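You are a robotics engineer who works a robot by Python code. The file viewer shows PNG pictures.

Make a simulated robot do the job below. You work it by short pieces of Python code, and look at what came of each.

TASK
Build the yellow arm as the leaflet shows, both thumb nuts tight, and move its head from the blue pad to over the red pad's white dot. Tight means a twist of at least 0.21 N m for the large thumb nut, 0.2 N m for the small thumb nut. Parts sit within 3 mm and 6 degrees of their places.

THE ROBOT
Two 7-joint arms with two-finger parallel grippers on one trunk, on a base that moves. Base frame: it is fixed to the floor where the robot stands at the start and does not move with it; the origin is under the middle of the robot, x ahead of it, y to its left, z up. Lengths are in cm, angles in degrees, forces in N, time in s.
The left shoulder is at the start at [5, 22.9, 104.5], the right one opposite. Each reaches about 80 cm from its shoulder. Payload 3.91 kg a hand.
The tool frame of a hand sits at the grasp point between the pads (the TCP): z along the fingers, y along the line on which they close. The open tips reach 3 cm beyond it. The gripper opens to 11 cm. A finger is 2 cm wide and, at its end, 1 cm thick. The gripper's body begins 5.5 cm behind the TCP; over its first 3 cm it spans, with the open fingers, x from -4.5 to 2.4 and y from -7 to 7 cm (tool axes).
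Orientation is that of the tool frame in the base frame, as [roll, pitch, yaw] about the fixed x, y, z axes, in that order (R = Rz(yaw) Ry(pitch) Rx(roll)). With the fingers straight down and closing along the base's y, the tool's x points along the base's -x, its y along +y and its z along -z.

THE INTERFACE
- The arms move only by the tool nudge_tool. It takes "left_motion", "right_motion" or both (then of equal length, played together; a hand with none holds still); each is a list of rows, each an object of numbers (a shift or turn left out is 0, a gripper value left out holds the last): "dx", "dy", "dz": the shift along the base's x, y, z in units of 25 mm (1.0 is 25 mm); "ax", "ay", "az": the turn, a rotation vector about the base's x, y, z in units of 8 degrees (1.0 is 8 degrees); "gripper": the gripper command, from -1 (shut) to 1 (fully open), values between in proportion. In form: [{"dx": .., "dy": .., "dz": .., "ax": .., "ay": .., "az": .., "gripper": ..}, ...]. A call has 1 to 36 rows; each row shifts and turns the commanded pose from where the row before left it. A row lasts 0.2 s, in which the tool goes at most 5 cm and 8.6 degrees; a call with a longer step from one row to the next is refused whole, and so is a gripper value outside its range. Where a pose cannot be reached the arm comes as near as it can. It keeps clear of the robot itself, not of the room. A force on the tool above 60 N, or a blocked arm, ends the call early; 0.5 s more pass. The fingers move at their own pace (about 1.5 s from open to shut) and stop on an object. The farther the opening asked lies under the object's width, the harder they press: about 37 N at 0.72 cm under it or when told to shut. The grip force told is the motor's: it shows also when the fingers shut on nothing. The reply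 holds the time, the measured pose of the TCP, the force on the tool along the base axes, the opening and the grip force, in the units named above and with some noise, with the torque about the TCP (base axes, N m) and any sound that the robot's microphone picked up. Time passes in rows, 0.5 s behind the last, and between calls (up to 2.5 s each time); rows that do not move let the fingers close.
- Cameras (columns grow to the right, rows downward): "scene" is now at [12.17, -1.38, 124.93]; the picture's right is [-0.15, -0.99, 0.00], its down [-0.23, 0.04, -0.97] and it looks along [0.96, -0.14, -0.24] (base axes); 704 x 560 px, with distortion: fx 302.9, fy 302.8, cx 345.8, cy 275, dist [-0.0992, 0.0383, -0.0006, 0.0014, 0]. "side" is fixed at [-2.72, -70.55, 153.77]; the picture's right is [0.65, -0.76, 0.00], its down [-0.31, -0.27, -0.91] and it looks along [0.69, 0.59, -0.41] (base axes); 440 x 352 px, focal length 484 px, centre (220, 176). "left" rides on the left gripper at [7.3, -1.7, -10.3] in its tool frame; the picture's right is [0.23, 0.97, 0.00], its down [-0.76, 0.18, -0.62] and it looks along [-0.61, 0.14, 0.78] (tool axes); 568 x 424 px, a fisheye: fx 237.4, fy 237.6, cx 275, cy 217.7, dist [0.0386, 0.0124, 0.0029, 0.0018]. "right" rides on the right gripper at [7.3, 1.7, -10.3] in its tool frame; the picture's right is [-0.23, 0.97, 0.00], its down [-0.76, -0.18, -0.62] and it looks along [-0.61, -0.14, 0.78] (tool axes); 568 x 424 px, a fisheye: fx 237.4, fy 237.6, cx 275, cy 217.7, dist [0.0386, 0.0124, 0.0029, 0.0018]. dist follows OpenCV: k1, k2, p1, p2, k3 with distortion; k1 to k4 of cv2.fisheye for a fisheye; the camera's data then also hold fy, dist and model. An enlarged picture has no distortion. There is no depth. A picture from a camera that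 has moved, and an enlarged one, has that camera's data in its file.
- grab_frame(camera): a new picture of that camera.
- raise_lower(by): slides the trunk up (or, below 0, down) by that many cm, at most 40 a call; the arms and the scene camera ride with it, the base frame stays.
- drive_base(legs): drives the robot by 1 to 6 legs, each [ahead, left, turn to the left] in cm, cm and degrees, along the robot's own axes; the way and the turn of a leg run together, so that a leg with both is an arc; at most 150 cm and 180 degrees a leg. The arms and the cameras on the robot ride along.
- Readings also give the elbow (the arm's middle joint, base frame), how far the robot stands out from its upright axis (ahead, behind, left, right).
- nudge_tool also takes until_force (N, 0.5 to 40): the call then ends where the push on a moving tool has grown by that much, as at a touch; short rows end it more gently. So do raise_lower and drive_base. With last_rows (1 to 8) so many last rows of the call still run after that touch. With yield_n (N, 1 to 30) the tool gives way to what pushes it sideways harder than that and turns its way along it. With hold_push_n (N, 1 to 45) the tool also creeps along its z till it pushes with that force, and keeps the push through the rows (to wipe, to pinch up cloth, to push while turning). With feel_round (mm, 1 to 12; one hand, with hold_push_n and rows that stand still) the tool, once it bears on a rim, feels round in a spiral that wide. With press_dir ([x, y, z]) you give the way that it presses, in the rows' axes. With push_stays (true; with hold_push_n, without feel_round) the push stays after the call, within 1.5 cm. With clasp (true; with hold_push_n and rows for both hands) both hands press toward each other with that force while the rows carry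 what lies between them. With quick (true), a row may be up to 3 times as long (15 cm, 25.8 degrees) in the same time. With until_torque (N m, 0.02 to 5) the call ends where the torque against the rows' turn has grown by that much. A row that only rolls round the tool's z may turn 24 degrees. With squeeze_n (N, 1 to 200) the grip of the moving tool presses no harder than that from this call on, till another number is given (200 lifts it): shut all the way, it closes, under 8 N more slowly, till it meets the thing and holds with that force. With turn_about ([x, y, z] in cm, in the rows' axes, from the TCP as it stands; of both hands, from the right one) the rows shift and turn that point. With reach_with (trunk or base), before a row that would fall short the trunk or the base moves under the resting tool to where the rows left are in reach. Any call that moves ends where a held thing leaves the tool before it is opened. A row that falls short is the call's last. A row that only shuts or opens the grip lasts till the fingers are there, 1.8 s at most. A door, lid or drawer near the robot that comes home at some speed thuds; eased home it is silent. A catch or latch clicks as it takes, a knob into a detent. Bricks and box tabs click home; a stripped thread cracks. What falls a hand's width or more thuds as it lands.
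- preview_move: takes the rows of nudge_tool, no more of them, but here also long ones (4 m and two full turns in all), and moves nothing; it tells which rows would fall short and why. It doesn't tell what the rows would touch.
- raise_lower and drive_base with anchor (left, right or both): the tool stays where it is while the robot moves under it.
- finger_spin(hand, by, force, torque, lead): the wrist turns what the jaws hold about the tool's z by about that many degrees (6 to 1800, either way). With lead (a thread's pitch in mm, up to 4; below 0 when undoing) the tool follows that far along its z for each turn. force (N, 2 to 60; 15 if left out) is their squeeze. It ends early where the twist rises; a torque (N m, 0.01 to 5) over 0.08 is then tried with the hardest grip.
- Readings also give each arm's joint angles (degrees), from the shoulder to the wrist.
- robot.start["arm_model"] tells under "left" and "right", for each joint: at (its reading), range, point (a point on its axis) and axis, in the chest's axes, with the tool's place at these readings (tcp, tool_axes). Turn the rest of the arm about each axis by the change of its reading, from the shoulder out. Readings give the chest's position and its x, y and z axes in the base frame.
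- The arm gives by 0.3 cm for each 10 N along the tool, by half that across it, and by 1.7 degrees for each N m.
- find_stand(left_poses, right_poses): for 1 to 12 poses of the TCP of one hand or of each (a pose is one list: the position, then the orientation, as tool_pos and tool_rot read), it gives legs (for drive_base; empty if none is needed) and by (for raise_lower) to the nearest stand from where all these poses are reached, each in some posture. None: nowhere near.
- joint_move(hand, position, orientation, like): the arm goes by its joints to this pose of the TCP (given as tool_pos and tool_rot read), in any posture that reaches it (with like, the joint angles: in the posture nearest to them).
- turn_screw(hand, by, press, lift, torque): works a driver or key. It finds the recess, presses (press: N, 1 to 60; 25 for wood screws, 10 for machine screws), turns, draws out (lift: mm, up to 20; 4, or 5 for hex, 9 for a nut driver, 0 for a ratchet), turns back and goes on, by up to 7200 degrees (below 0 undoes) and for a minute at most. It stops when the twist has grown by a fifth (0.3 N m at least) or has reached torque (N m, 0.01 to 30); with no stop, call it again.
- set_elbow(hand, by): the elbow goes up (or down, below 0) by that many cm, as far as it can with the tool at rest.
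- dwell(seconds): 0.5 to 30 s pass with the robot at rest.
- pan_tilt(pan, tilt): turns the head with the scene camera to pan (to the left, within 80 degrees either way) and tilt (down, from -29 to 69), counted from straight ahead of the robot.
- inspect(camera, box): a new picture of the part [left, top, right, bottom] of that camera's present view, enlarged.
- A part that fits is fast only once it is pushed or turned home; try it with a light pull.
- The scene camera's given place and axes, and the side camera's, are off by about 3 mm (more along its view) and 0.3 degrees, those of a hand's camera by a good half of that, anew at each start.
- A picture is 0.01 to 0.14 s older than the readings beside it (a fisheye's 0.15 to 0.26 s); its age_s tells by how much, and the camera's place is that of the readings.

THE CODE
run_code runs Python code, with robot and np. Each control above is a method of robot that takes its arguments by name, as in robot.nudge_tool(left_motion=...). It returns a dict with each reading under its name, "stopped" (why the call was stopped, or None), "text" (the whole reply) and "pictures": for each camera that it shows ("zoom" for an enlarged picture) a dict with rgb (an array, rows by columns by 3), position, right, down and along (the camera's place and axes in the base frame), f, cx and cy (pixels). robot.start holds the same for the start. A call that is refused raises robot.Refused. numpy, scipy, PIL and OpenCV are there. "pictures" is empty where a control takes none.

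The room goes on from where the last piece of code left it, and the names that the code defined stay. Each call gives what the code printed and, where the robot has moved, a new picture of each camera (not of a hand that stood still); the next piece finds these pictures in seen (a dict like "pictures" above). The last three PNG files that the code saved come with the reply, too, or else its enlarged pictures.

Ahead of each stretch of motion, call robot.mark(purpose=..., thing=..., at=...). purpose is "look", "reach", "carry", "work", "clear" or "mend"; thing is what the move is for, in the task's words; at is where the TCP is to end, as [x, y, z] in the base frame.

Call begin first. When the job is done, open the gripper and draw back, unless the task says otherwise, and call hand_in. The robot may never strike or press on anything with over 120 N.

Request:
begin()

```text
The code runs in /workdir/runs/start0.
clock: 0.0
left_tool_pos: [47.23, 16.7, 108.28]
left_tool_rot: [-180.0, 0.1, -180.0]
left_wrist_force: [0.6, 0.5, 0.4]
left_moment: [0.01, -0.01, 0.01]
left_width: 11.02
left_finger_force: 0.0
left_joint angles: [109.6, 32.4, -76.6, 82.8, -75.3, 115.2, -124.3]
left_elbow: [30.47, 37.89, 114.05]
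right_tool_pos: [44.63, -18.03, 104.64]
right_tool_rot: [179.9, 0.0, 180.0]
right_wrist_force: [0.0, -0.2, -1.2]
right_moment: [-0.01, 0.02, 0.02]
right_width: 11.0
right_finger_force: 0.1
right_joint angles: [107.9, 39.8, -79.5, 95.1, -73.4, 110.2, -120.3]
right_elbow: [28.77, -41.32, 112.64]
trunk travel left (down, up): [-26.5, 23.8]
robot x, y, heading: [-0.11, 0.52, -0.1]
stands out: [52.0, 29.5, 44.8, 47.9]
chest position: [0.02, -0.01, 104.45]
chest axes: [[1.0, 0.0, 0.0], [0.0, 1.0, 0.0], [0.0, 0.0, 1.0]]
head pan, tilt: [-8.5, 13.7]
at 0 s; pictures: scene, right, left, side
```

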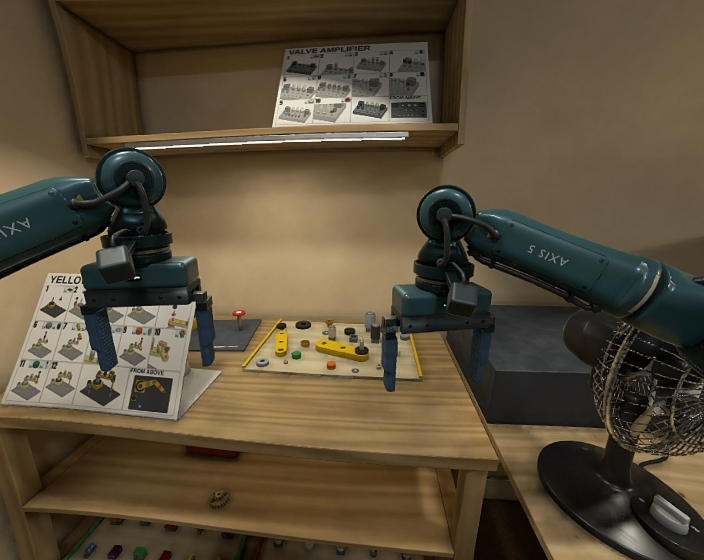

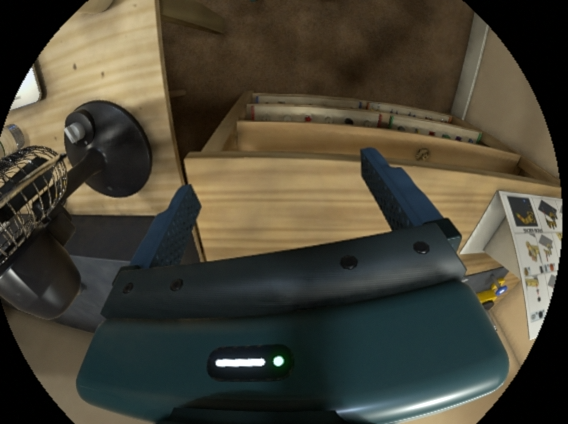

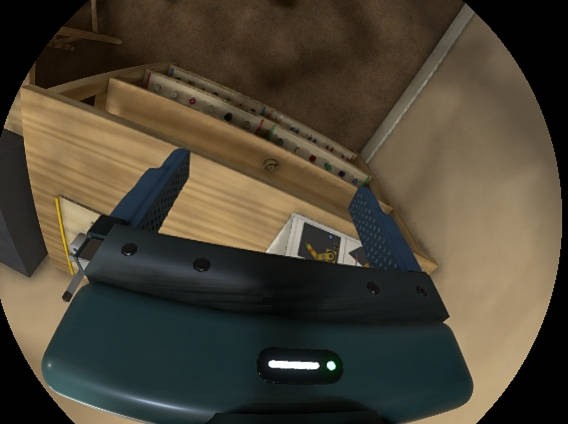

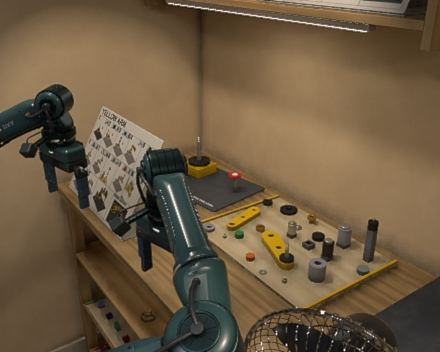

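```python
from PIL import Image
import cv2, os
def save(p,name):
    Image.fromarray(p['rgb']).save(name)
r=robot.inspect(camera='scene',box=[0,265,200,425]); save(r['pictures']['zoom'],'a.png')
print(r['text'])
r=robot.inspect(camera='scene',box=[230,295,430,395]); save(r['pictures']['zoom'],'b.png')
r=robot.inspect(camera='side',box=[170,120,410,320]); save(r['pictures']['zoom'],'c.png')
print({k:v for k,v in r['pictures']['zoom'].items() if k!='rgb'}, r['pictures']['zoom']['rgb'].shape)
print(robot.start.keys())
print(robot.start['arm_model'])
```

```text
3.18 times; it has an f, cx and cy of its own
{'position': array([ -2.72, -70.55, 153.77]), 'right': array([ 0.6515, -0.7587,  0.    ]), 'down': array([-0.3133, -0.269 , -0.9107]), 'along': array([ 0.691 ,  0.5933, -0.413 ]), 'f': 851.1, 'cx': 96.8, 'cy': 98.6, 'age_s': 0.063} (352, 440, 3)
dict_keys(['stopped', 'text', 'clock', 'left_tool_pos', 'left_tool_rot', 'left_wrist_force', 'left_moment', 'left_width', 'left_finger_force', 'left_joint angles', 'left_elbow', 'right_tool_pos', 'right_tool_rot', 'right_wrist_force', 'right_moment', 'right_width', 'right_finger_force', 'right_joint angles', 'right_elbow', 'trunk travel left (down, up)', 'robot x, y, heading', 'stands out', 'chest position', 'chest axes', 'head pan, tilt', 'pictures', 'arm_model'])
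{'left': {'at': [109.6, 32.36, -76.58, 82.78, -75.3, 115.16, -124.31], 'range': [[-66.0, 170.0], [-23.0, 147.0], [-147.0, 147.0], [2.0, 144.0], [-164.0, 164.0], [-115.0, 115.0], [-172.0, 172.0]], 'point': [[5.0, 16.46, 0.0], [5.0, 22.9, 0.0], [12.4, 27.88, 2.64], [30.49, 37.85, 9.57], [36.86, 31.94, 14.12], [47.25, 16.68, 22.81], [47.26, 16.68, 17.31]], 'axis': [[0.0, -1.0, 0.0], [-0.3355, 0.0, 0.9421], [-0.7958, -0.5352, -0.2834], [0.4433, -0.1961, -0.8747], [-0.5092, 0.7479, -0.4258], [0.826, 0.5637, 0.0022], [-0.0022, -0.0007, 1.0]], 'slides': [False, False, False, False, False, False, False], 'tcp': [47.29, 16.69, 3.81], 'tool_axes': [[-1.0, 0.0, -0.0022], [0.0, 1.0, 0.0007], [0.0022, 0.0007, -1.0]]}, 'right': {'at': [107.95, 39.8, -79.46, 95.13, -73.38, 110.15, -120.28], 'range': [[-66.0, 170.0], [-23.0, 147.0], [-147.0, 147.0], [2.0, 144.0], [-164.0, 164.0], [-115.0, 115.0], [-172.0, 172.0]], 'point': [[5.0, -16.46, 0.0], [5.0, -22.9, 0.0], [11.8, -28.85, 2.2], [28.74, -41.23, 8.07], [34.85, -34.6, 11.93], [44.54, -18.08, 18.97], [44.54, -18.08, 13.47]], 'axis': [[0.0, -1.0, 0.0], [0.3081, 0.0, -0.9514], [0.7309, -0.6401, 0.2367], [-0.4143, -0.1406, 0.8992], [0.4747, 0.8096, 0.3453], [-0.8626, 0.5059, -0.0002], [0.0006, 0.0006, -1.0]], 'slides': [False, False, False, False, False, False, False], 'tcp': [44.55, -18.07, -0.03], 'tool_axes': [[-1.0, 0.002, -0.0006], [0.002, 1.0, 0.0006], [0.0006, 0.0006, -1.0]]}}
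at 0 s; pictures: a.png, b.png, c.png
```

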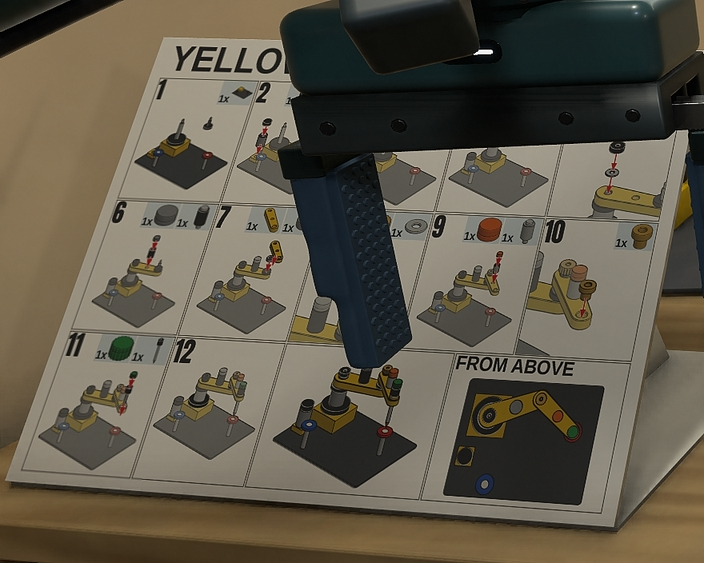

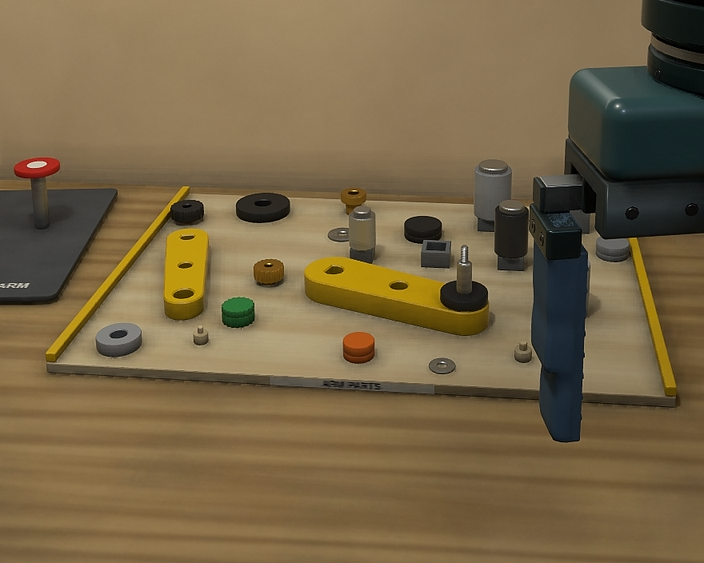

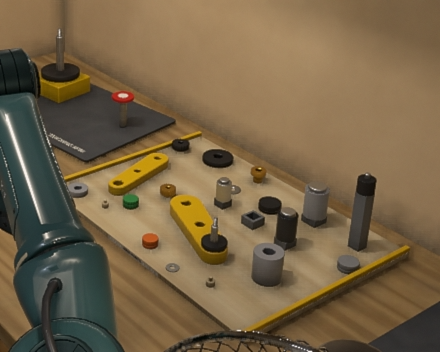

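```python
r=robot.inspect(camera='side',box=[75,100,175,240]); save(r['pictures']['zoom'],'a.png')
r=robot.inspect(camera='scene',box=[0,320,100,410]); save(r['pictures']['zoom'],'b.png')
r=robot.inspect(camera='scene',box=[90,325,200,420]); save(r['pictures']['zoom'],'c.png')
```

```text
at 0 s; pictures: a.png, b.png, c.png
```

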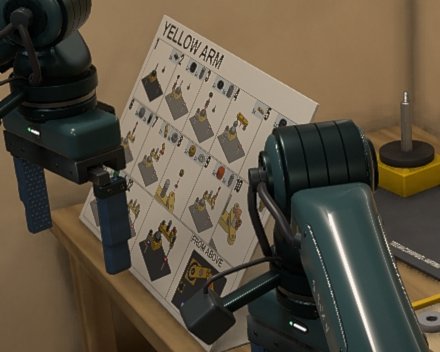

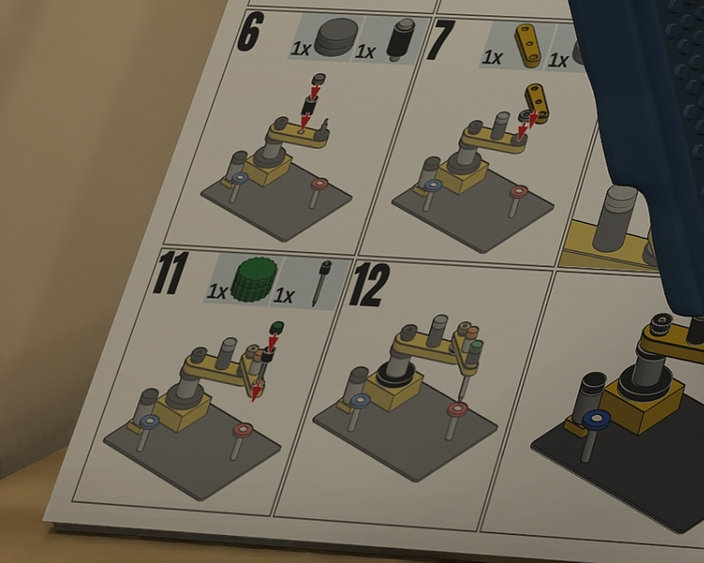

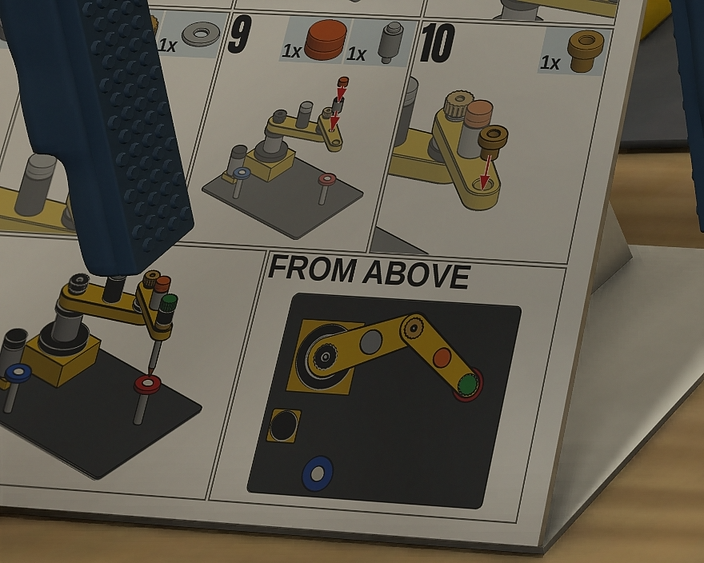

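```python
import numpy as np
from scipy.spatial.transform import Rotation as Rot
np.set_printoptions(precision=2,suppress=True,linewidth=150)
def cam(p): return {k:v for k,v in p.items() if k!='rgb'}
def ray(p,u,v):
    f=p['f']; fy=p.get('fy',f)
    K=np.array([[f,0,p['cx']],[0,fy,p['cy']],[0,0,1.]])
    d=p.get('dist')
    if d is None: x,y=(u-p['cx'])/f,(v-p['cy'])/fy
    elif len(d)==4:
        x,y=cv2.fisheye.undistortPoints(np.array([[[u,v]]],float),K,np.array(d,float))[0,0]
    else:
        x,y=cv2.undistortPoints(np.array([[[u,v]]],float),K,np.array(d,float))[0,0]
    w=np.array(p['right'])*x+np.array(p['down'])*y+np.array(p['along'])
    return np.array(p['position'],float),w/np.linalg.norm(w)
def proj(p,X):
    X=np.atleast_2d(np.array(X,float))-np.array(p['position'])
    c=np.stack([X@np.array(p['right']),X@np.array(p['down']),X@np.array(p['along'])],1)
    f=p['f']; fy=p.get('fy',f)
    K=np.array([[f,0,p['cx']],[0,fy,p['cy']],[0,0,1.]])
    d=p.get('dist')
    if d is None: o=np.stack([c[:,0]/c[:,2]*f+p['cx'],c[:,1]/c[:,2]*fy+p['cy']],1)
    elif len(d)==4: o=cv2.fisheye.projectPoints(c[None],np.zeros(3),np.zeros(3),K,np.array(d,float))[0][0]
    else: o=cv2.projectPoints(c,np.zeros(3),np.zeros(3),K,np.array(d,float))[0][:,0]
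    return o if len(o)>1 else o[0]
def onz(p,u,v,z):
    o,d=ray(p,u,v); return o+d*(z-o[2])/d[2]
def tri(*obs):
    A=np.zeros((3,3));b=np.zeros(3);R=[]
    for p,u,v in obs:
        o,d=ray(p,u,v);M=np.eye(3)-np.outer(d,d);A+=M;b+=M@o;R.append((M,o))
    X=np.linalg.solve(A,b)
    return X,[round(float(np.linalg.norm(M@(X-o))),2) for M,o in R]
S0=robot.start['pictures']
for k in S0: print(k,cam(S0[k]))
zs=robot.inspect(camera='scene',box=[230,295,430,395])['pictures']['zoom']
zd=robot.inspect(camera='side',box=[170,120,410,320])['pictures']['zoom']
for n,a,b in [('red',(37,165),(123,97)),('orange',(359,340),(150,238)),('green',(238,305),(131,198)),('washer',(442,365),(172,268)),('stud',(465,247),(214,218)),('bigblack',(263,203),(217,155)),('grey',(492,163),(316,187))]:
    print(n,tri((zs,*a),(zd,*b)))
```

```text
scene {'position': array([ 12.17,  -1.38, 124.93]), 'right': array([-0.15, -0.99,  0.  ]), 'down': array([-0.23,  0.04, -0.97]), 'along': array([ 0.96, -0.14, -0.24]), 'f': 302.9, 'cx': 345.8, 'cy': 275.0, 'fy': 302.8, 'dist': array([-0.1 ,  0.04, -0.  ,  0.  ,  0.  ]), 'model': 'radial', 'age_s': 0.042}
right {'position': array([ 37.21, -16.42, 114.71]), 'right': array([0.23, 0.97, 0.  ]), 'down': array([ 0.76, -0.18,  0.62]), 'along': array([ 0.61, -0.14, -0.78]), 'f': 237.4, 'cx': 275.0, 'cy': 217.7, 'fy': 237.6, 'dist': array([0.04, 0.01, 0.  , 0.  ]), 'model': 'fisheye', 'age_s': 0.214}
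left {'position': array([ 40.11,  15.06, 118.65]), 'right': array([-0.23,  0.97, -0.  ]), 'down': array([0.76, 0.18, 0.62]), 'along': array([ 0.61,  0.14, -0.78]), 'f': 237.4, 'cx': 275.0, 'cy': 217.7, 'fy': 237.6, 'dist': array([0.04, 0.01, 0.  , 0.  ]), 'model': 'fisheye', 'age_s': 0.241}
side {'position': array([ -2.72, -70.55, 153.77]), 'right': array([ 0.65, -0.76,  0.  ]), 'down': array([-0.31, -0.27, -0.91]), 'along': array([ 0.69,  0.59, -0.41]), 'f': 483.6, 'cx': 220.0, 'cy': 176.0, 'age_s': 0.063}
red (array([109.97,  19.84,  89.05]), [0.39, 0.39])
orange (array([81.95, -8.14, 84.17]), [0.29, 0.29])
green (array([88.79,  0.88, 84.21]), [0.23, 0.23])
washer (array([ 79.42, -14.01,  83.04]), [0.32, 0.32])
stud (array([ 85.08, -16.8 ,  89.66]), [0.28, 0.28])
bigblack (array([109.88,  -1.36,  84.06]), [0.19, 0.19])
grey (array([103.02, -23.16,  89.34]), [0.47, 0.47])
at 0 s; pictures: 008_zoom.png, 009_zoom.png
```

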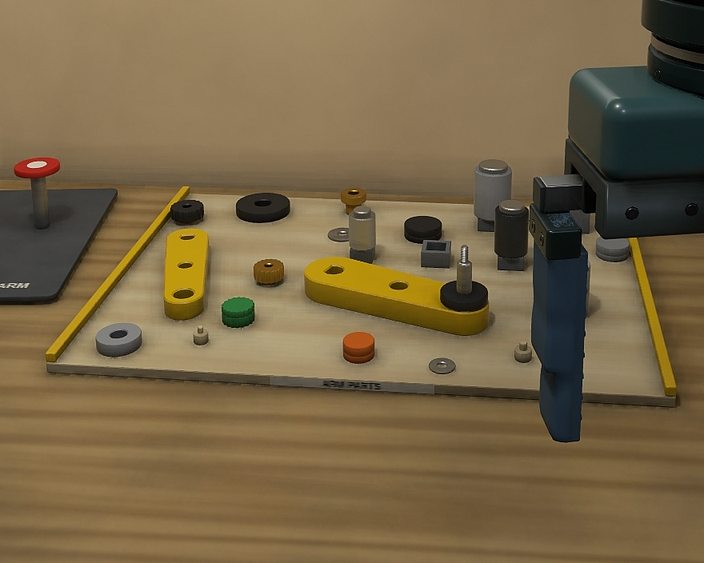

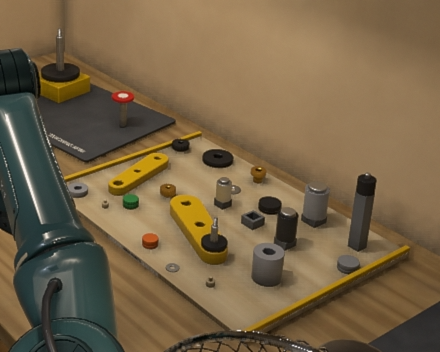

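```python
sc=S0['scene'];sd=S0['side']
for n,a in [('edgeR',(497,460)),('edgeL',(0,418)),('edgeM',(250,439)),('leafBL',(1,405)),('leafBR',(177,419)),('foot',(221,371)),('backR',(445,333)),('plateFR',(246,351)),('plateBR',(261,319))]:
    print(n,onz(sc,*a,82.2))
print(tri((sc,48,274),(sd,103,106)))
print(tri((sc,177,419),(sd,123,240)))
print(onz(zd,61,30,98),onz(zd,61,70,88), onz(zd,63,97,83))
print('shelf',tri((sc,409,134),(sd,368,29)), tri((sc,125,148),(sd,168,3)))
for n,a in [('trayFL',(47,365)),('trayFR',(677,398)),('trayBL',(185,194))]: print(n,onz(zs,*a,83))
r=robot.inspect(camera='side',box=[160,120,280,220]); save(r['pictures']['zoom'],'a.png')
r=robot.inspect(camera='side',box=[280,190,400,300]); save(r['pictures']['zoom'],'b.png')
r=robot.inspect(camera='scene',box=[150,290,270,380]); save(r['pictures']['zoom'],'c.png')
```

```text
edgeR [ 48.55 -33.15  82.2 ]
edgeL [72.49 62.09 82.2 ]
edgeM [60.14  9.58 82.2 ]
leafBL [77.   65.96 82.2 ]
leafBR [67.33 25.42 82.2 ]
foot [85.45 20.74 82.2 ]
backR [ 99.34 -48.22  82.2 ]
plateFR [96.08 15.96 82.2 ]
plateBR [121.46  14.5   82.2 ]
(array([ 91.24,  62.01, 108.27]), [0.19, 0.19])
(array([67.6 , 25.56, 81.74]), [0.2, 0.2])
[110.41  35.69  98.  ] [113.23  38.54  88.  ] [111.83  36.81  83.  ]
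shelf (array([ 89.24, -29.07, 141.4 ]), [0.37, 0.37]) (array([110.14,  48.57, 140.72]), [0.49, 0.49])
trayFL [84.43 14.94 83.  ]
trayFR [ 73.44 -29.58  83.  ]
trayBL [116.53   6.77  83.  ]
at 0 s; pictures: a.png, b.png, c.png
```

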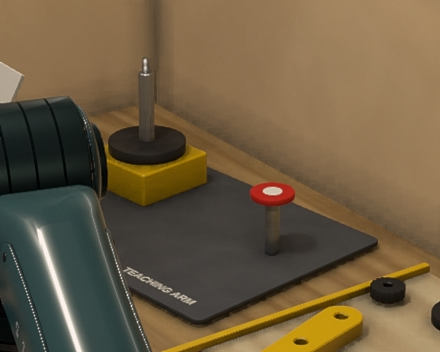

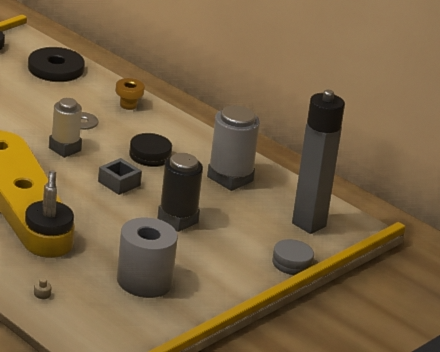

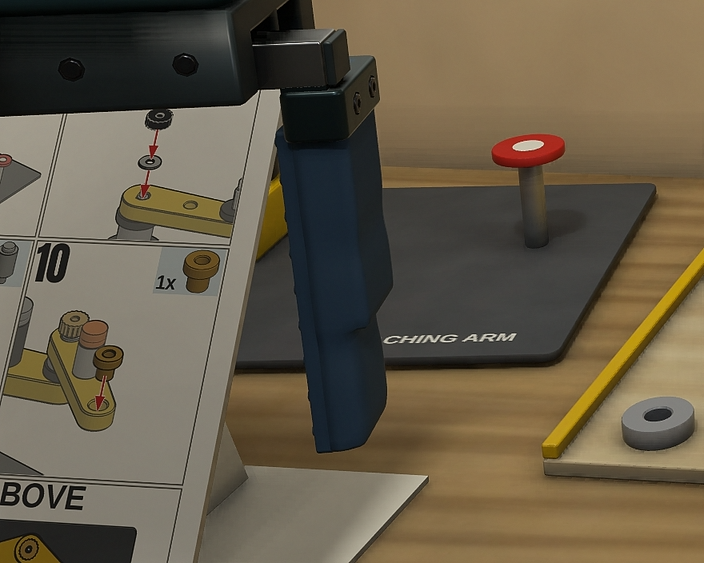

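```python
for nm,P in [('post',[112,37,100]),('red',[110,19.8,102]),('back tray',[110,-1.4,85]),('tall',[100,-28,95]),('front tray',[82,-8,85])]:
    for h in ['left','right']:
        try:
            r=robot.find_stand(**{h+'_poses':[P+[180,0,166]]})
            print(nm,h,r['text'])
        except Exception as e: print(nm,h,e)
print(r.keys())
```

```text
post left legs: [[37.5, 45.0, 0.0], [0.0, 0.0, -90.0]]
by: 10.0
post right legs: [[37.5, 45.0, 0.0], [0.0, 0.0, 60.0]]
by: 10.0
red left legs: [[30.0, 15.0, 0.0], [0.0, 0.0, -60.0]]
by: 20.0
red right legs: [[37.5, 45.0, 0.0], [0.0, 0.0, 60.0]]
by: 10.0
back tray left legs: None
by: None
back tray right legs: None
by: None
tall left legs: None
by: None
tall right legs: None
by: None
front tray left legs: [[15.0, 0.0, 0.0], [0.0, 0.0, -60.0]]
by: 0.0
front tray right legs: [[30.0, 15.0, 0.0]]
by: 0.0
dict_keys(['stopped', 'text', 'legs', 'by', 'pictures'])
at 0 s; pictures: scene, side
```

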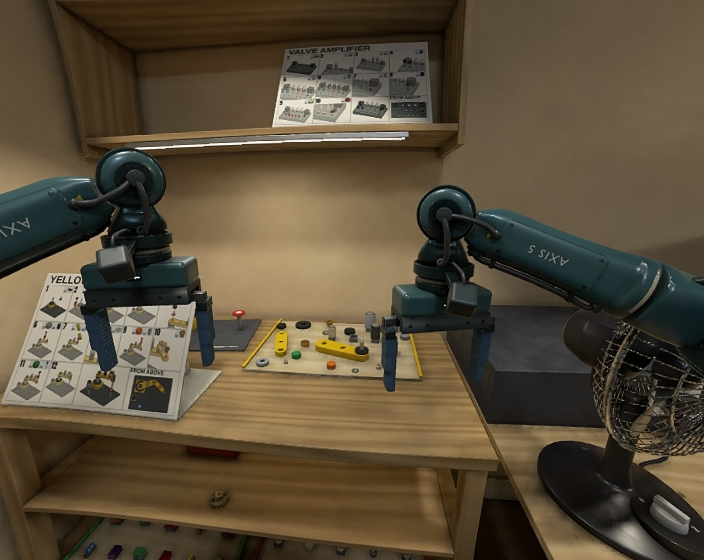

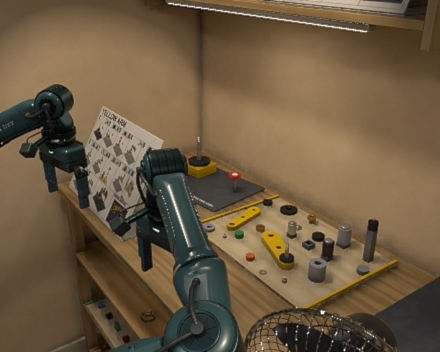

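```python
BA=np.radians(-14.1)
UB=np.array([np.cos(BA),np.sin(BA),0]);VB=np.array([-np.sin(BA),np.cos(BA),0])
def uv(X): X=np.array(X,float); return np.array([X@UB,X@VB,X[2]])
def xyz(u,v,z): return UB*u+VB*v+np.array([0,0,z])
def onu(p,a,b,u):
    o,d=ray(p,a,b); return o+d*(u-o@UB)/(d@UB)
print('corner',uv(onz(sd,203,149,82.2)),uv(onu(sd,203,100,116)))
print('back wall',uv(onz(sc,350,322,82.2)),uv(onz(zs,400,195,82.2)))
print('skirting',[uv(onz(S0['left'],*a,0)) for a in [(470,15),(420,90),(372,160)]],[uv(onz(S0['right'],*a,0)) for a in [(473,20),(462,70),(453,115)]])
print('fan base',uv(tri((sc,670,510),(S0['right'],75,130))[0]),tri((sc,670,510),(S0['right'],75,130))[1])
print('side table edge',[uv(onz(S0['right'],*a,76)) for a in [(157,5),(165,80),(182,180)]],[uv(onz(sc,*a,76)) for a in [(490,440),(550,558)]])
AM=robot.start['arm_model']
def fk(h,q,full=False):
    m=AM[h];R=np.eye(3);t=np.zeros(3);pts=[];axs=[]
    for i in range(7):
        a=np.array(m['axis'][i]);a=a/np.linalg.norm(a);p=np.array(m['point'][i])
        pts.append(R@p+t);axs.append(R@a)
        Ri=Rot.from_rotvec(a*np.radians(q[i]-m['at'][i])).as_matrix()
        t=t+R@(p-Ri@p);R=R@Ri
    P=R@np.array(m['tcp'])+t;T=R@np.array(m['tool_axes']).T
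    return (P,T,np.array(pts),np.array(axs)) if full else (P,T)
for e in [2,5,10,15,20,30,40,60]:
    q=list(AM['left']['at']);q[3]=e
    P,T,pts,axs=fk('left',q,True);print(e,np.linalg.norm(pts[5]-pts[1]))
print(np.array(AM['left']['tool_axes']))
print(fk('left',[0,0,0,2,0,0,0],True))
print(fk('right',[0,0,0,2,0,0,0],True))
```

```text
corner [115.38  85.63  82.2 ] [116.    86.02 102.53]
back wall [114.99  10.09  82.2 ] [115.22  12.66  82.2 ]
skirting [array([-39.83,  94.93,   0.  ]), array([10.22, 95.66,  0.  ]), array([57.32, 97.41,  0.  ])] [array([ 6.9 , 89.32, -0.  ]), array([33.26, 89.13,  0.  ]), array([58.11, 91.19,  0.  ])]
fan base [ 47.59 -39.73  83.32] [0.5, 0.5]
side table edge [array([ 31.02, -24.43,  76.  ]), array([ 43.  , -24.44,  76.  ]), array([ 61.86, -24.59,  76.  ])] [array([ 66.74, -23.99,  76.  ]), array([ 44.72, -24.43,  76.  ])]
2 61.063812527772654
5 61.11971935525768
10 61.119830517976794
15 61.003627103518596
20 60.77133048650286
30 59.96044815185513
40 58.693359953532386
60 54.83257646050769
[[-1.  0. -0.]
 [ 0.  1.  0.]
 [ 0.  0. -1.]]
(array([  6.71,  22.89, -80.04]), array([[-1.  ,  0.  ,  0.04],
       [ 0.  ,  1.  , -0.  ],
       [-0.04, -0.  , -1.  ]]), array([[  5.  ,  16.46,   0.  ],
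       [  5.  ,  22.9 ,   0.  ],
       [  5.  ,  22.9 ,  -9.3 ],
       [  7.  ,  22.9 , -31.  ],
       [  5.33,  22.89, -40.66],
       [  6.05,  22.89, -61.05],
       [  6.24,  22.89, -66.55]]), array([[ 0.  , -1.  ,  0.  ],
       [ 1.  ,  0.  ,  0.  ],
       [-0.  ,  0.  ,  1.  ],
       [ 0.  , -1.  ,  0.  ],
       [-0.03,  0.  ,  1.  ],
       [-0.  , -1.  ,  0.  ],
       [-0.04,  0.  ,  1.  ]]))
(array([  6.71, -22.9 , -80.04]), array([[-1.  ,  0.  ,  0.03],
       [ 0.  ,  1.  ,  0.  ],
       [-0.03,  0.  , -1.  ]]), array([[  5.  , -16.46,   0.  ],
       [  5.  , -22.9 ,   0.  ],
       [  5.  , -22.9 ,  -9.3 ],
       [  6.99, -22.9 , -31.  ],
       [  5.32, -22.9 , -40.66],
       [  6.04, -22.9 , -61.05],
       [  6.24, -22.9 , -66.55]]), array([[ 0.  , -1.  ,  0.  ],
       [-1.  ,  0.  ,  0.  ],
       [-0.  ,  0.  , -1.  ],
       [-0.  , -1.  , -0.  ],
       [ 0.03,  0.  , -1.  ],
       [-0.  , -1.  , -0.  ],
       [ 0.03,  0.  , -1.  ]]))
at 0 s; pictures: none, as the robot has not moved
```

```python
for h in ['left','right']:
    print(h,[onz(S0[h],a,2,0) for a in (130,200,275,350,420)])
    print(h,[onz(S0[h],a,2,25) for a in (130,200,275,350,420)])
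r=robot.inspect(camera='right',box=[150,0,450,200]); save(r['pictures']['zoom'],'a.png')
r=robot.inspect(camera='right',box=[440,150,568,340]); save(r['pictures']['zoom'],'b.png')
r=robot.inspect(camera='scene',box=[440,280,704,560]); save(r['pictures']['zoom'],'c.png')
```

```text
left [array([ 23.33, -58.08,   0.  ]), array([ 22.07, -23.16,   0.  ]), array([16.86,  9.46,  0.  ]), array([ 7.15, 41.  ,  0.  ]), array([-7.11, 72.8 ,  0.  ])]
left [array([ 26.86, -42.67,  25.  ]), array([ 25.87, -15.11,  25.  ]), array([21.76, 10.64, 25.  ]), array([14.1 , 35.53, 25.  ]), array([ 2.84, 60.64, 25.  ])]
right [array([ -8.89, -72.26,  -0.  ]), array([  5.01, -41.51,   0.  ]), array([ 14.5 , -11.02,   0.  ]), array([19.63, 20.49,  0.  ]), array([20.93, 54.23,  0.  ])]
right [array([  1.16, -60.09,  25.  ]), array([ 12.03, -36.04,  25.  ]), array([ 19.45, -12.2 ,  25.  ]), array([23.46, 12.45, 25.  ]), array([24.48, 38.83, 25.  ])]
at 0 s; pictures: a.png, b.png, c.png
```

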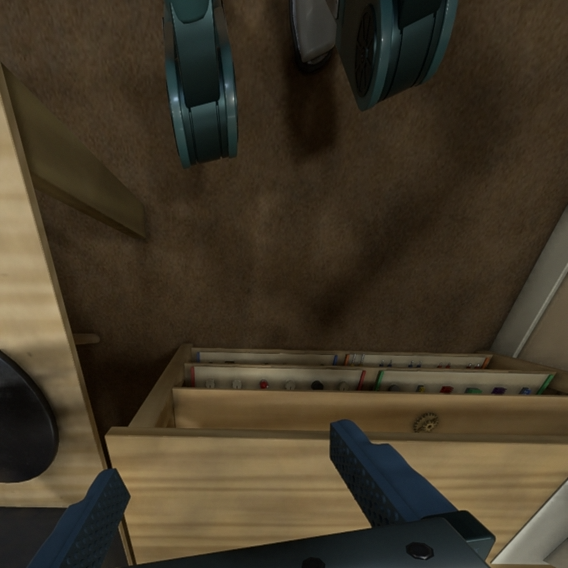

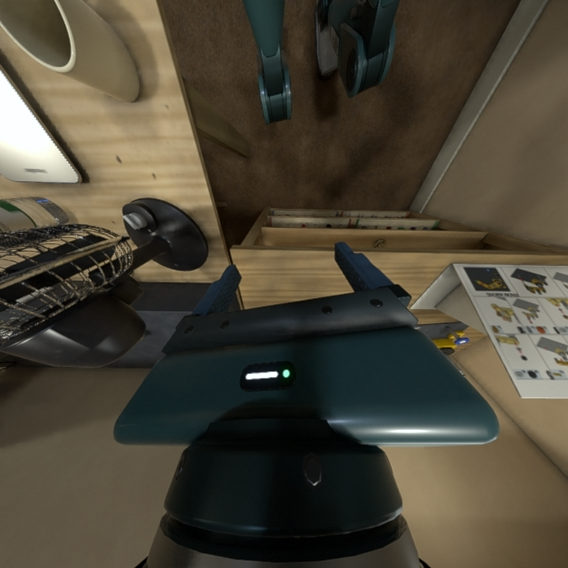

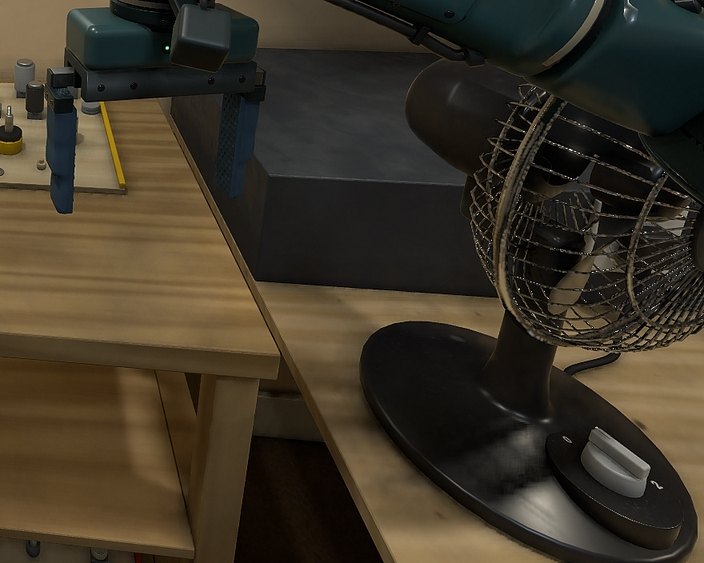

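```python
zr=robot.inspect(camera='right',box=[150,0,450,200])['pictures']['zoom']; save(zr,'a.png')
zl=robot.inspect(camera='left',box=[120,0,420,200])['pictures']['zoom']; save(zl,'b.png')
zl2=robot.inspect(camera='left',box=[0,0,568,424])['pictures']['zoom']; save(zl2,'c.png')
print(cam(zr),cam(zl),cam(zl2))
```

```text
{'position': array([ 37.21, -16.42, 114.71]), 'right': array([0.23, 0.97, 0.  ]), 'down': array([ 0.76, -0.18,  0.62]), 'along': array([ 0.61, -0.14, -0.78]), 'f': 284.6, 'cx': 221.0, 'cy': 510.1, 'age_s': 0.214} {'position': array([ 40.11,  15.06, 118.65]), 'right': array([-0.23,  0.97, -0.  ]), 'down': array([0.76, 0.18, 0.62]), 'along': array([ 0.61,  0.14, -0.78]), 'f': 289.1, 'cx': 296.5, 'cy': 502.8, 'age_s': 0.241} {'position': array([ 40.11,  15.06, 118.65]), 'right': array([-0.23,  0.97, -0.  ]), 'down': array([0.76, 0.18, 0.62]), 'along': array([ 0.61,  0.14, -0.78]), 'f': 132.4, 'cx': 283.8, 'cy': 283.8, 'age_s': 0.241}
at 0 s; pictures: a.png, b.png, c.png
```

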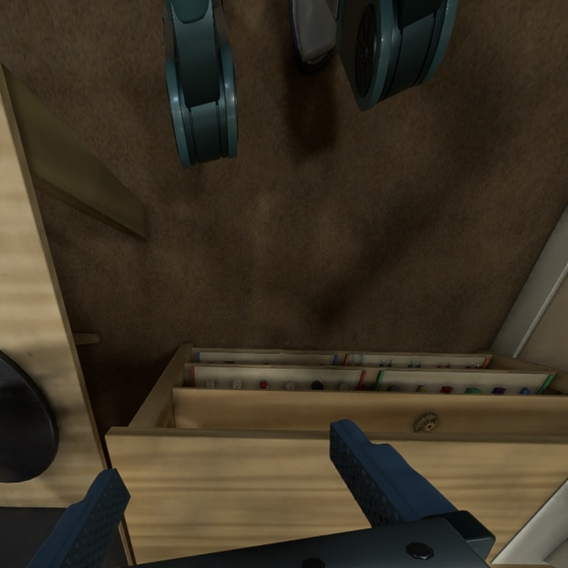

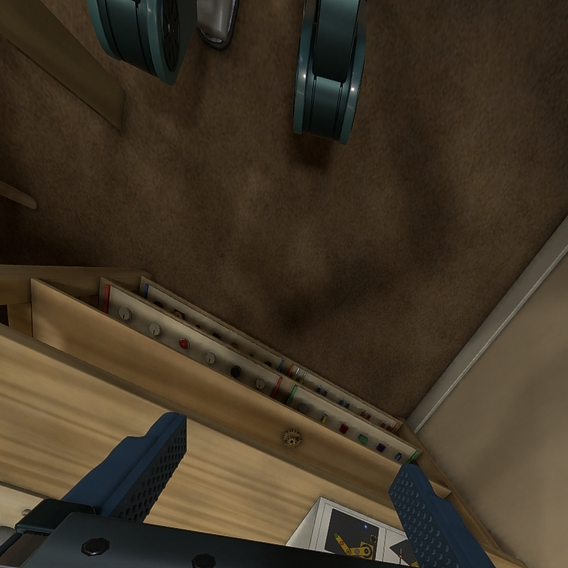

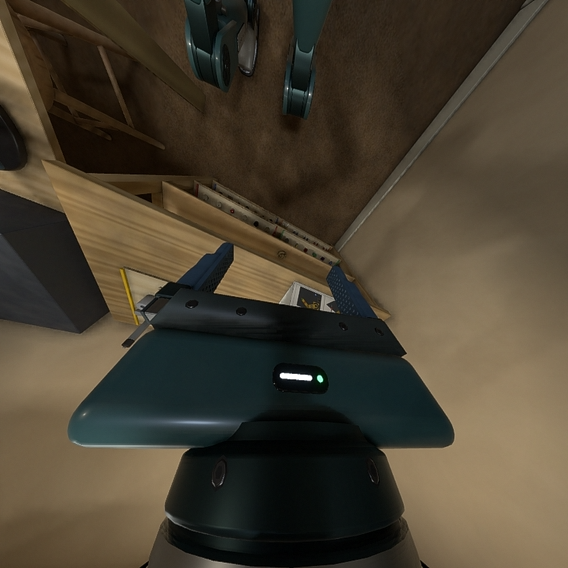

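```python
print('R knee inner',tri((zr,234,155),(zl,170,80)))
print('R knee outer',tri((zr,185,164),(zl,108,57)))
print('L knee inner',tri((zr,366,106),(zl,297,132)))
print('L knee outer',tri((zr,425,83),(zl,345,141)))
print('L toe',onz(zr,312,70,1),'R toe',onz(zl,220,48,1))
print('lower shelf corner',uv(onz(zr,190,345,0)),uv(tri((zr,426,422),(zl,291,438))[0]), uv(tri((zr,108,430),(sc,497,460))[0]))
print('side table leg',uv(onz(zr,145,238,0)),uv(onz(zl,122,128,0)))
```

```text
R knee inner (array([ 21.29, -10.38,  39.72]), [0.03, 0.03])
R knee outer (array([ 21.4 , -18.67,  42.26]), [0.51, 0.51])
L knee inner (array([21.57, 10.79, 39.99]), [0.33, 0.33])
L knee outer (array([21.2 , 19.11, 40.71]), [0.05, 0.05])
L toe [ 4.89 12.63  1.  ] R toe [  4.98 -11.44   1.  ]
lower shelf corner [ 57.3  -17.49   0.  ] [62.82 37.11 55.87] [ 53.12 -19.29  84.23]
side table leg [ 30.1  -29.19   0.  ] [ 30.24 -29.05   0.  ]
at 0 s; pictures: none, as the robot has not moved
```

```python
last=dict(robot.start)
def upd(r):
    global last
    for k,v in r.items():
        if k!='pictures': last[k]=v
    return r
def Rm(rpy): return Rot.from_euler('xyz',rpy,degrees=True)
def pose(h='right'): return np.array(last[h+'_tool_pos'],float),Rm(last[h+'_tool_rot'])
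def brief(r,h='right'):
    print('t',r.get('clock'),'pos',np.array(r[h+'_tool_pos']),'uv',uv(r[h+'_tool_pos']),'rot',r[h+'_tool_rot'],'F',r[h+'_wrist_force'],'M',r[h+'_moment'],'w',r[h+'_width'],'gf',r[h+'_finger_force'],'\n  q',r[h+'_joint angles'],'elbow uv',uv(r[h+'_elbow']),'chest',r['chest position'],'stopped',r['stopped'])
def path_rows(P0,R0,wps,v=3.5,w=7.0,blend=3.0,grip=None,ramp=2.5,nmin=2):
    # wps: list of (P,R or None); rounded corners, eased speed; v cm per row, w deg per row
    Ps=[np.array(P0,float)];Rs=[R0]
    for P,R in wps: Ps.append(np.array(P,float));Rs.append(R if R is not None else Rs[-1])
    seg=[max(np.linalg.norm(Ps[i+1]-Ps[i])/v,np.degrees((Rs[i+1]*Rs[i].inv()).magnitude())/w,1e-6) for i in range(len(Ps)-1)]
    T=np.concatenate([[0],np.cumsum(seg)])
    def lin(t):
        t=min(max(t,0),T[-1]);i=min(np.searchsorted(T,t,side='right')-1,len(seg)-1);a=(t-T[i])/seg[i]
        return Ps[i]+(Ps[i+1]-Ps[i])*a,Rot.from_rotvec((Rs[i+1]*Rs[i].inv()).as_rotvec()*a)*Rs[i]
    def at(t):
        P,R=lin(t)
        for i in range(1,len(T)-1):
            b=min(blend/v,seg[i-1]/2,seg[i]/2)
            if abs(t-T[i])<b:
                a=(t-T[i]+b)/(2*b);A=lin(T[i]-b)[0];B=lin(T[i]+b)[0]
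                P=(1-a)**2*A+2*a*(1-a)*Ps[i]+a*a*B
        return P,R
    n=max(nmin,int(np.ceil(T[-1]+min(ramp,T[-1]))))
    k=np.arange(n)+0.5;sp=np.minimum(1,np.minimum(k,n-k)/ramp);s=np.concatenate([[0],np.cumsum(sp)]);s*=T[-1]/s[-1]
    rows=[];Pp,Rp=Ps[0],Rs[0]
    for j in range(1,n+1):
        P,R=at(s[j]);d=(P-Pp)/2.5;a=np.degrees((R*Rp.inv()).as_rotvec())/8
        rows.append(dict(dx=float(d[0]),dy=float(d[1]),dz=float(d[2]),ax=float(a[0]),ay=float(a[1]),az=float(a[2])));Pp,Rp=P,R
    if grip is not None: rows[0]['gripper']=float(grip)
    return rows
P,R=pose('left')
rows=path_rows(P,R,[([25,31,95],None)])
pv=robot.preview_move(left_motion=rows);print(pv['text'],pv.keys())
```

```text
every row is in reach dict_keys(['stopped', 'text', 'every row is in reach', 'pictures'])
at 0 s; pictures: scene, side
```

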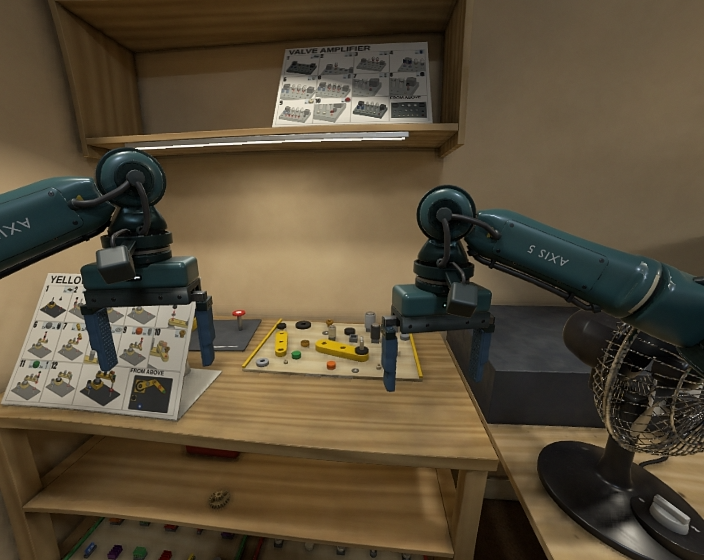

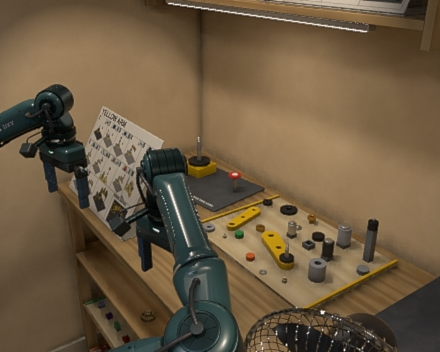

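```python
rows=path_rows(P,R,[([29,30,90],None)])
robot.mark(purpose='look',thing='leaflet',at=[29,30,90])
r=upd(robot.nudge_tool(left_motion=rows));print(r['text'])
r=robot.inspect(camera='scene',box=[20,265,120,345]); save(r['pictures']['zoom'],'a.png');LA=r['pictures']['zoom']
r=robot.inspect(camera='scene',box=[105,265,205,345]); save(r['pictures']['zoom'],'b.png');LB=r['pictures']['zoom']
r=robot.inspect(camera='scene',box=[50,320,160,415]); save(r['pictures']['zoom'],'c.png');LC=r['pictures']['zoom']
```

```text
clock: 2.7
left_tool_pos: [29.1, 29.81, 90.06]
left_tool_rot: [-180.0, 0.2, -180.0]
left_wrist_force: [1.2, 0.0, 0.1]
left_moment: [-0.04, -0.04, 0.01]
left_width: 11.02
left_finger_force: 0.0
left_joint angles: [103.7, 83.1, -92.8, 138.3, -81.0, 95.9, -124.4]
left_elbow: [10.52, 53.51, 105.68]
right_tool_pos: [44.63, -18.04, 104.64]
right_tool_rot: [179.9, 0.0, 180.0]
right_wrist_force: [0.4, -0.4, -0.6]
right_moment: [0.02, 0.01, 0.01]
right_width: 11.0
right_finger_force: 0.0
right_joint angles: [108.1, 39.7, -79.4, 94.9, -73.3, 110.3, -120.3]
right_elbow: [28.48, -41.35, 112.46]
left joints allow a turn about the tool's z of: [40.0, -290.0]
trunk travel left (down, up): [-26.5, 23.8]
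robot x, y, heading: [-0.11, 0.52, -0.1]
stands out: [49.2, 29.5, 59.6, 47.9]
chest position: [-0.05, -0.09, 104.34]
chest axes: [[1.0, 0.0, 0.0], [0.0, 1.0, 0.0], [0.0, 0.0, 1.0]]
head pan, tilt: [-8.5, 13.7]
at 3 s; pictures: scene, left, side, a.png, b.png, c.png
```

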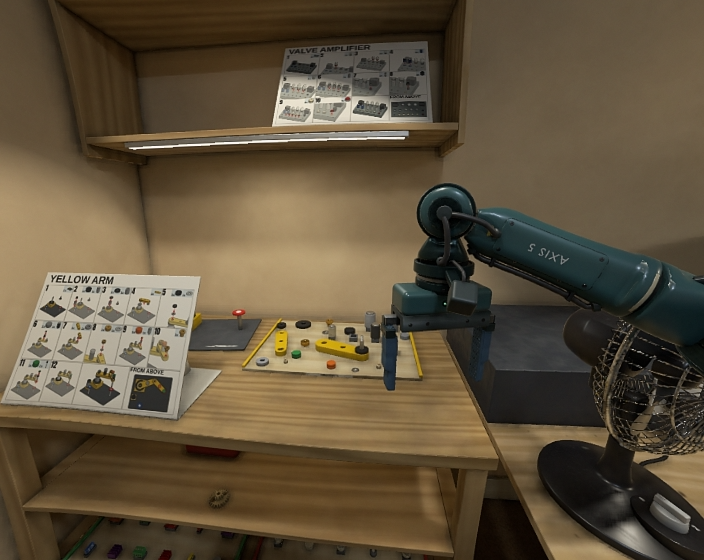

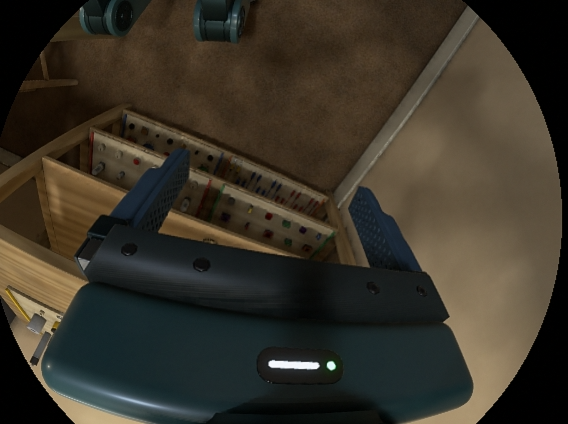

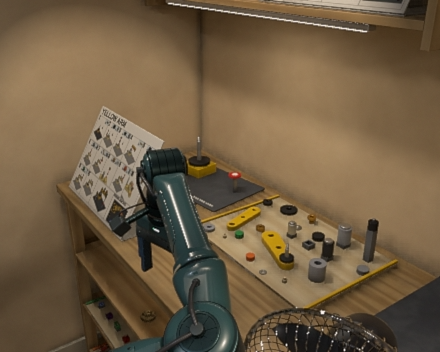

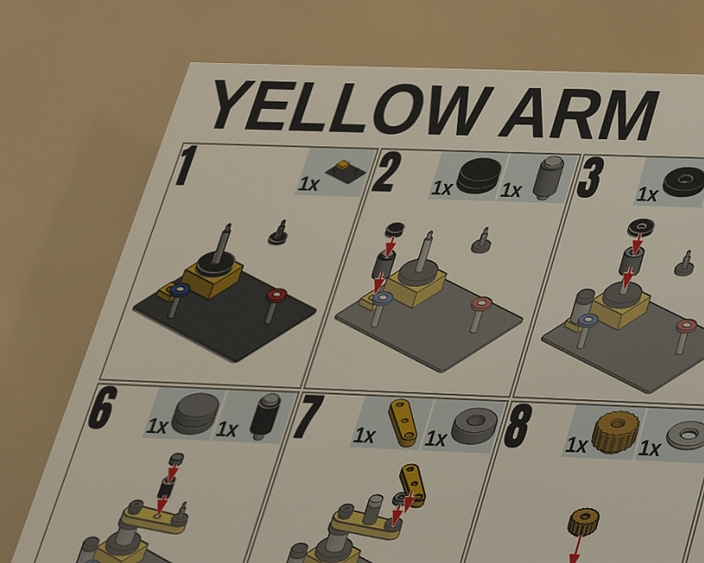

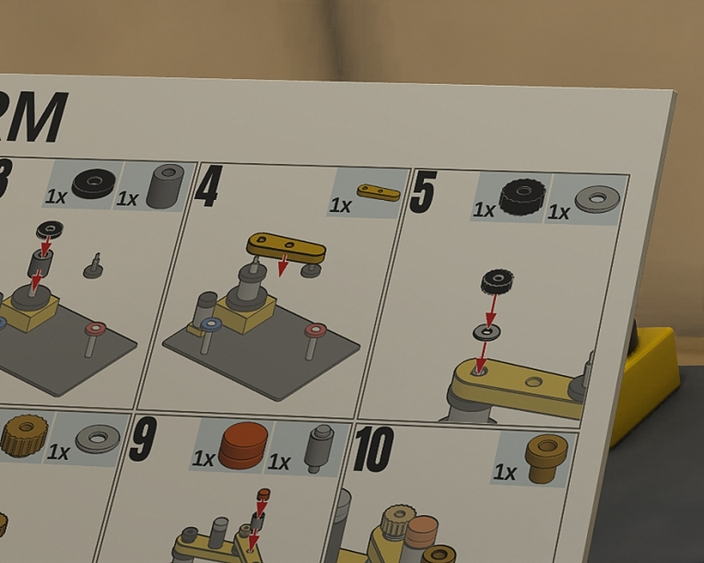

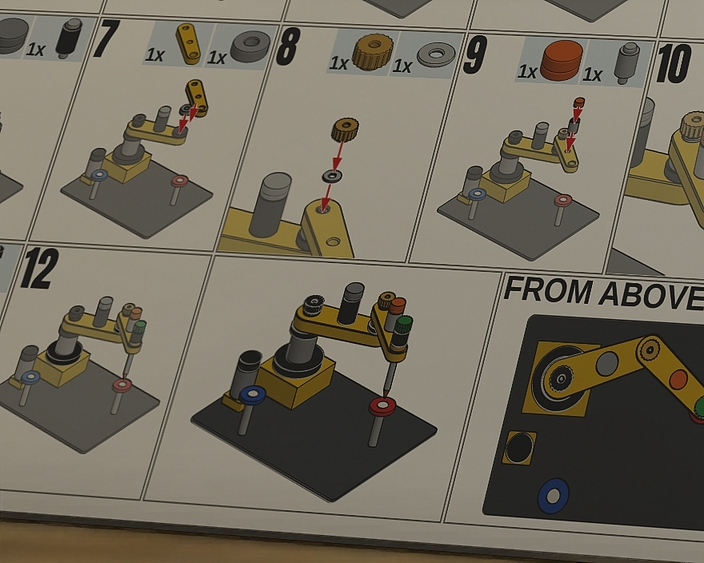

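```python
def look(c,box,name=None,up=1):
    p=robot.inspect(camera=c,box=[int(round(b)) for b in box])['pictures']['zoom']
    if name:
        im=Image.fromarray(p['rgb'])
        if up!=1: im=im.resize((int(im.width*up),int(im.height*up)),Image.LANCZOS)
        im.save(name)
    return p
look('scene',[90,283,165,325],'a.png',1.5)
look('scene',[50,320,150,368],'b.png',1.5)
T1=look('scene',[255,310,375,380],'c.png',1.8)
```

```text
at 3 s; pictures: a.png, b.png, c.png
```

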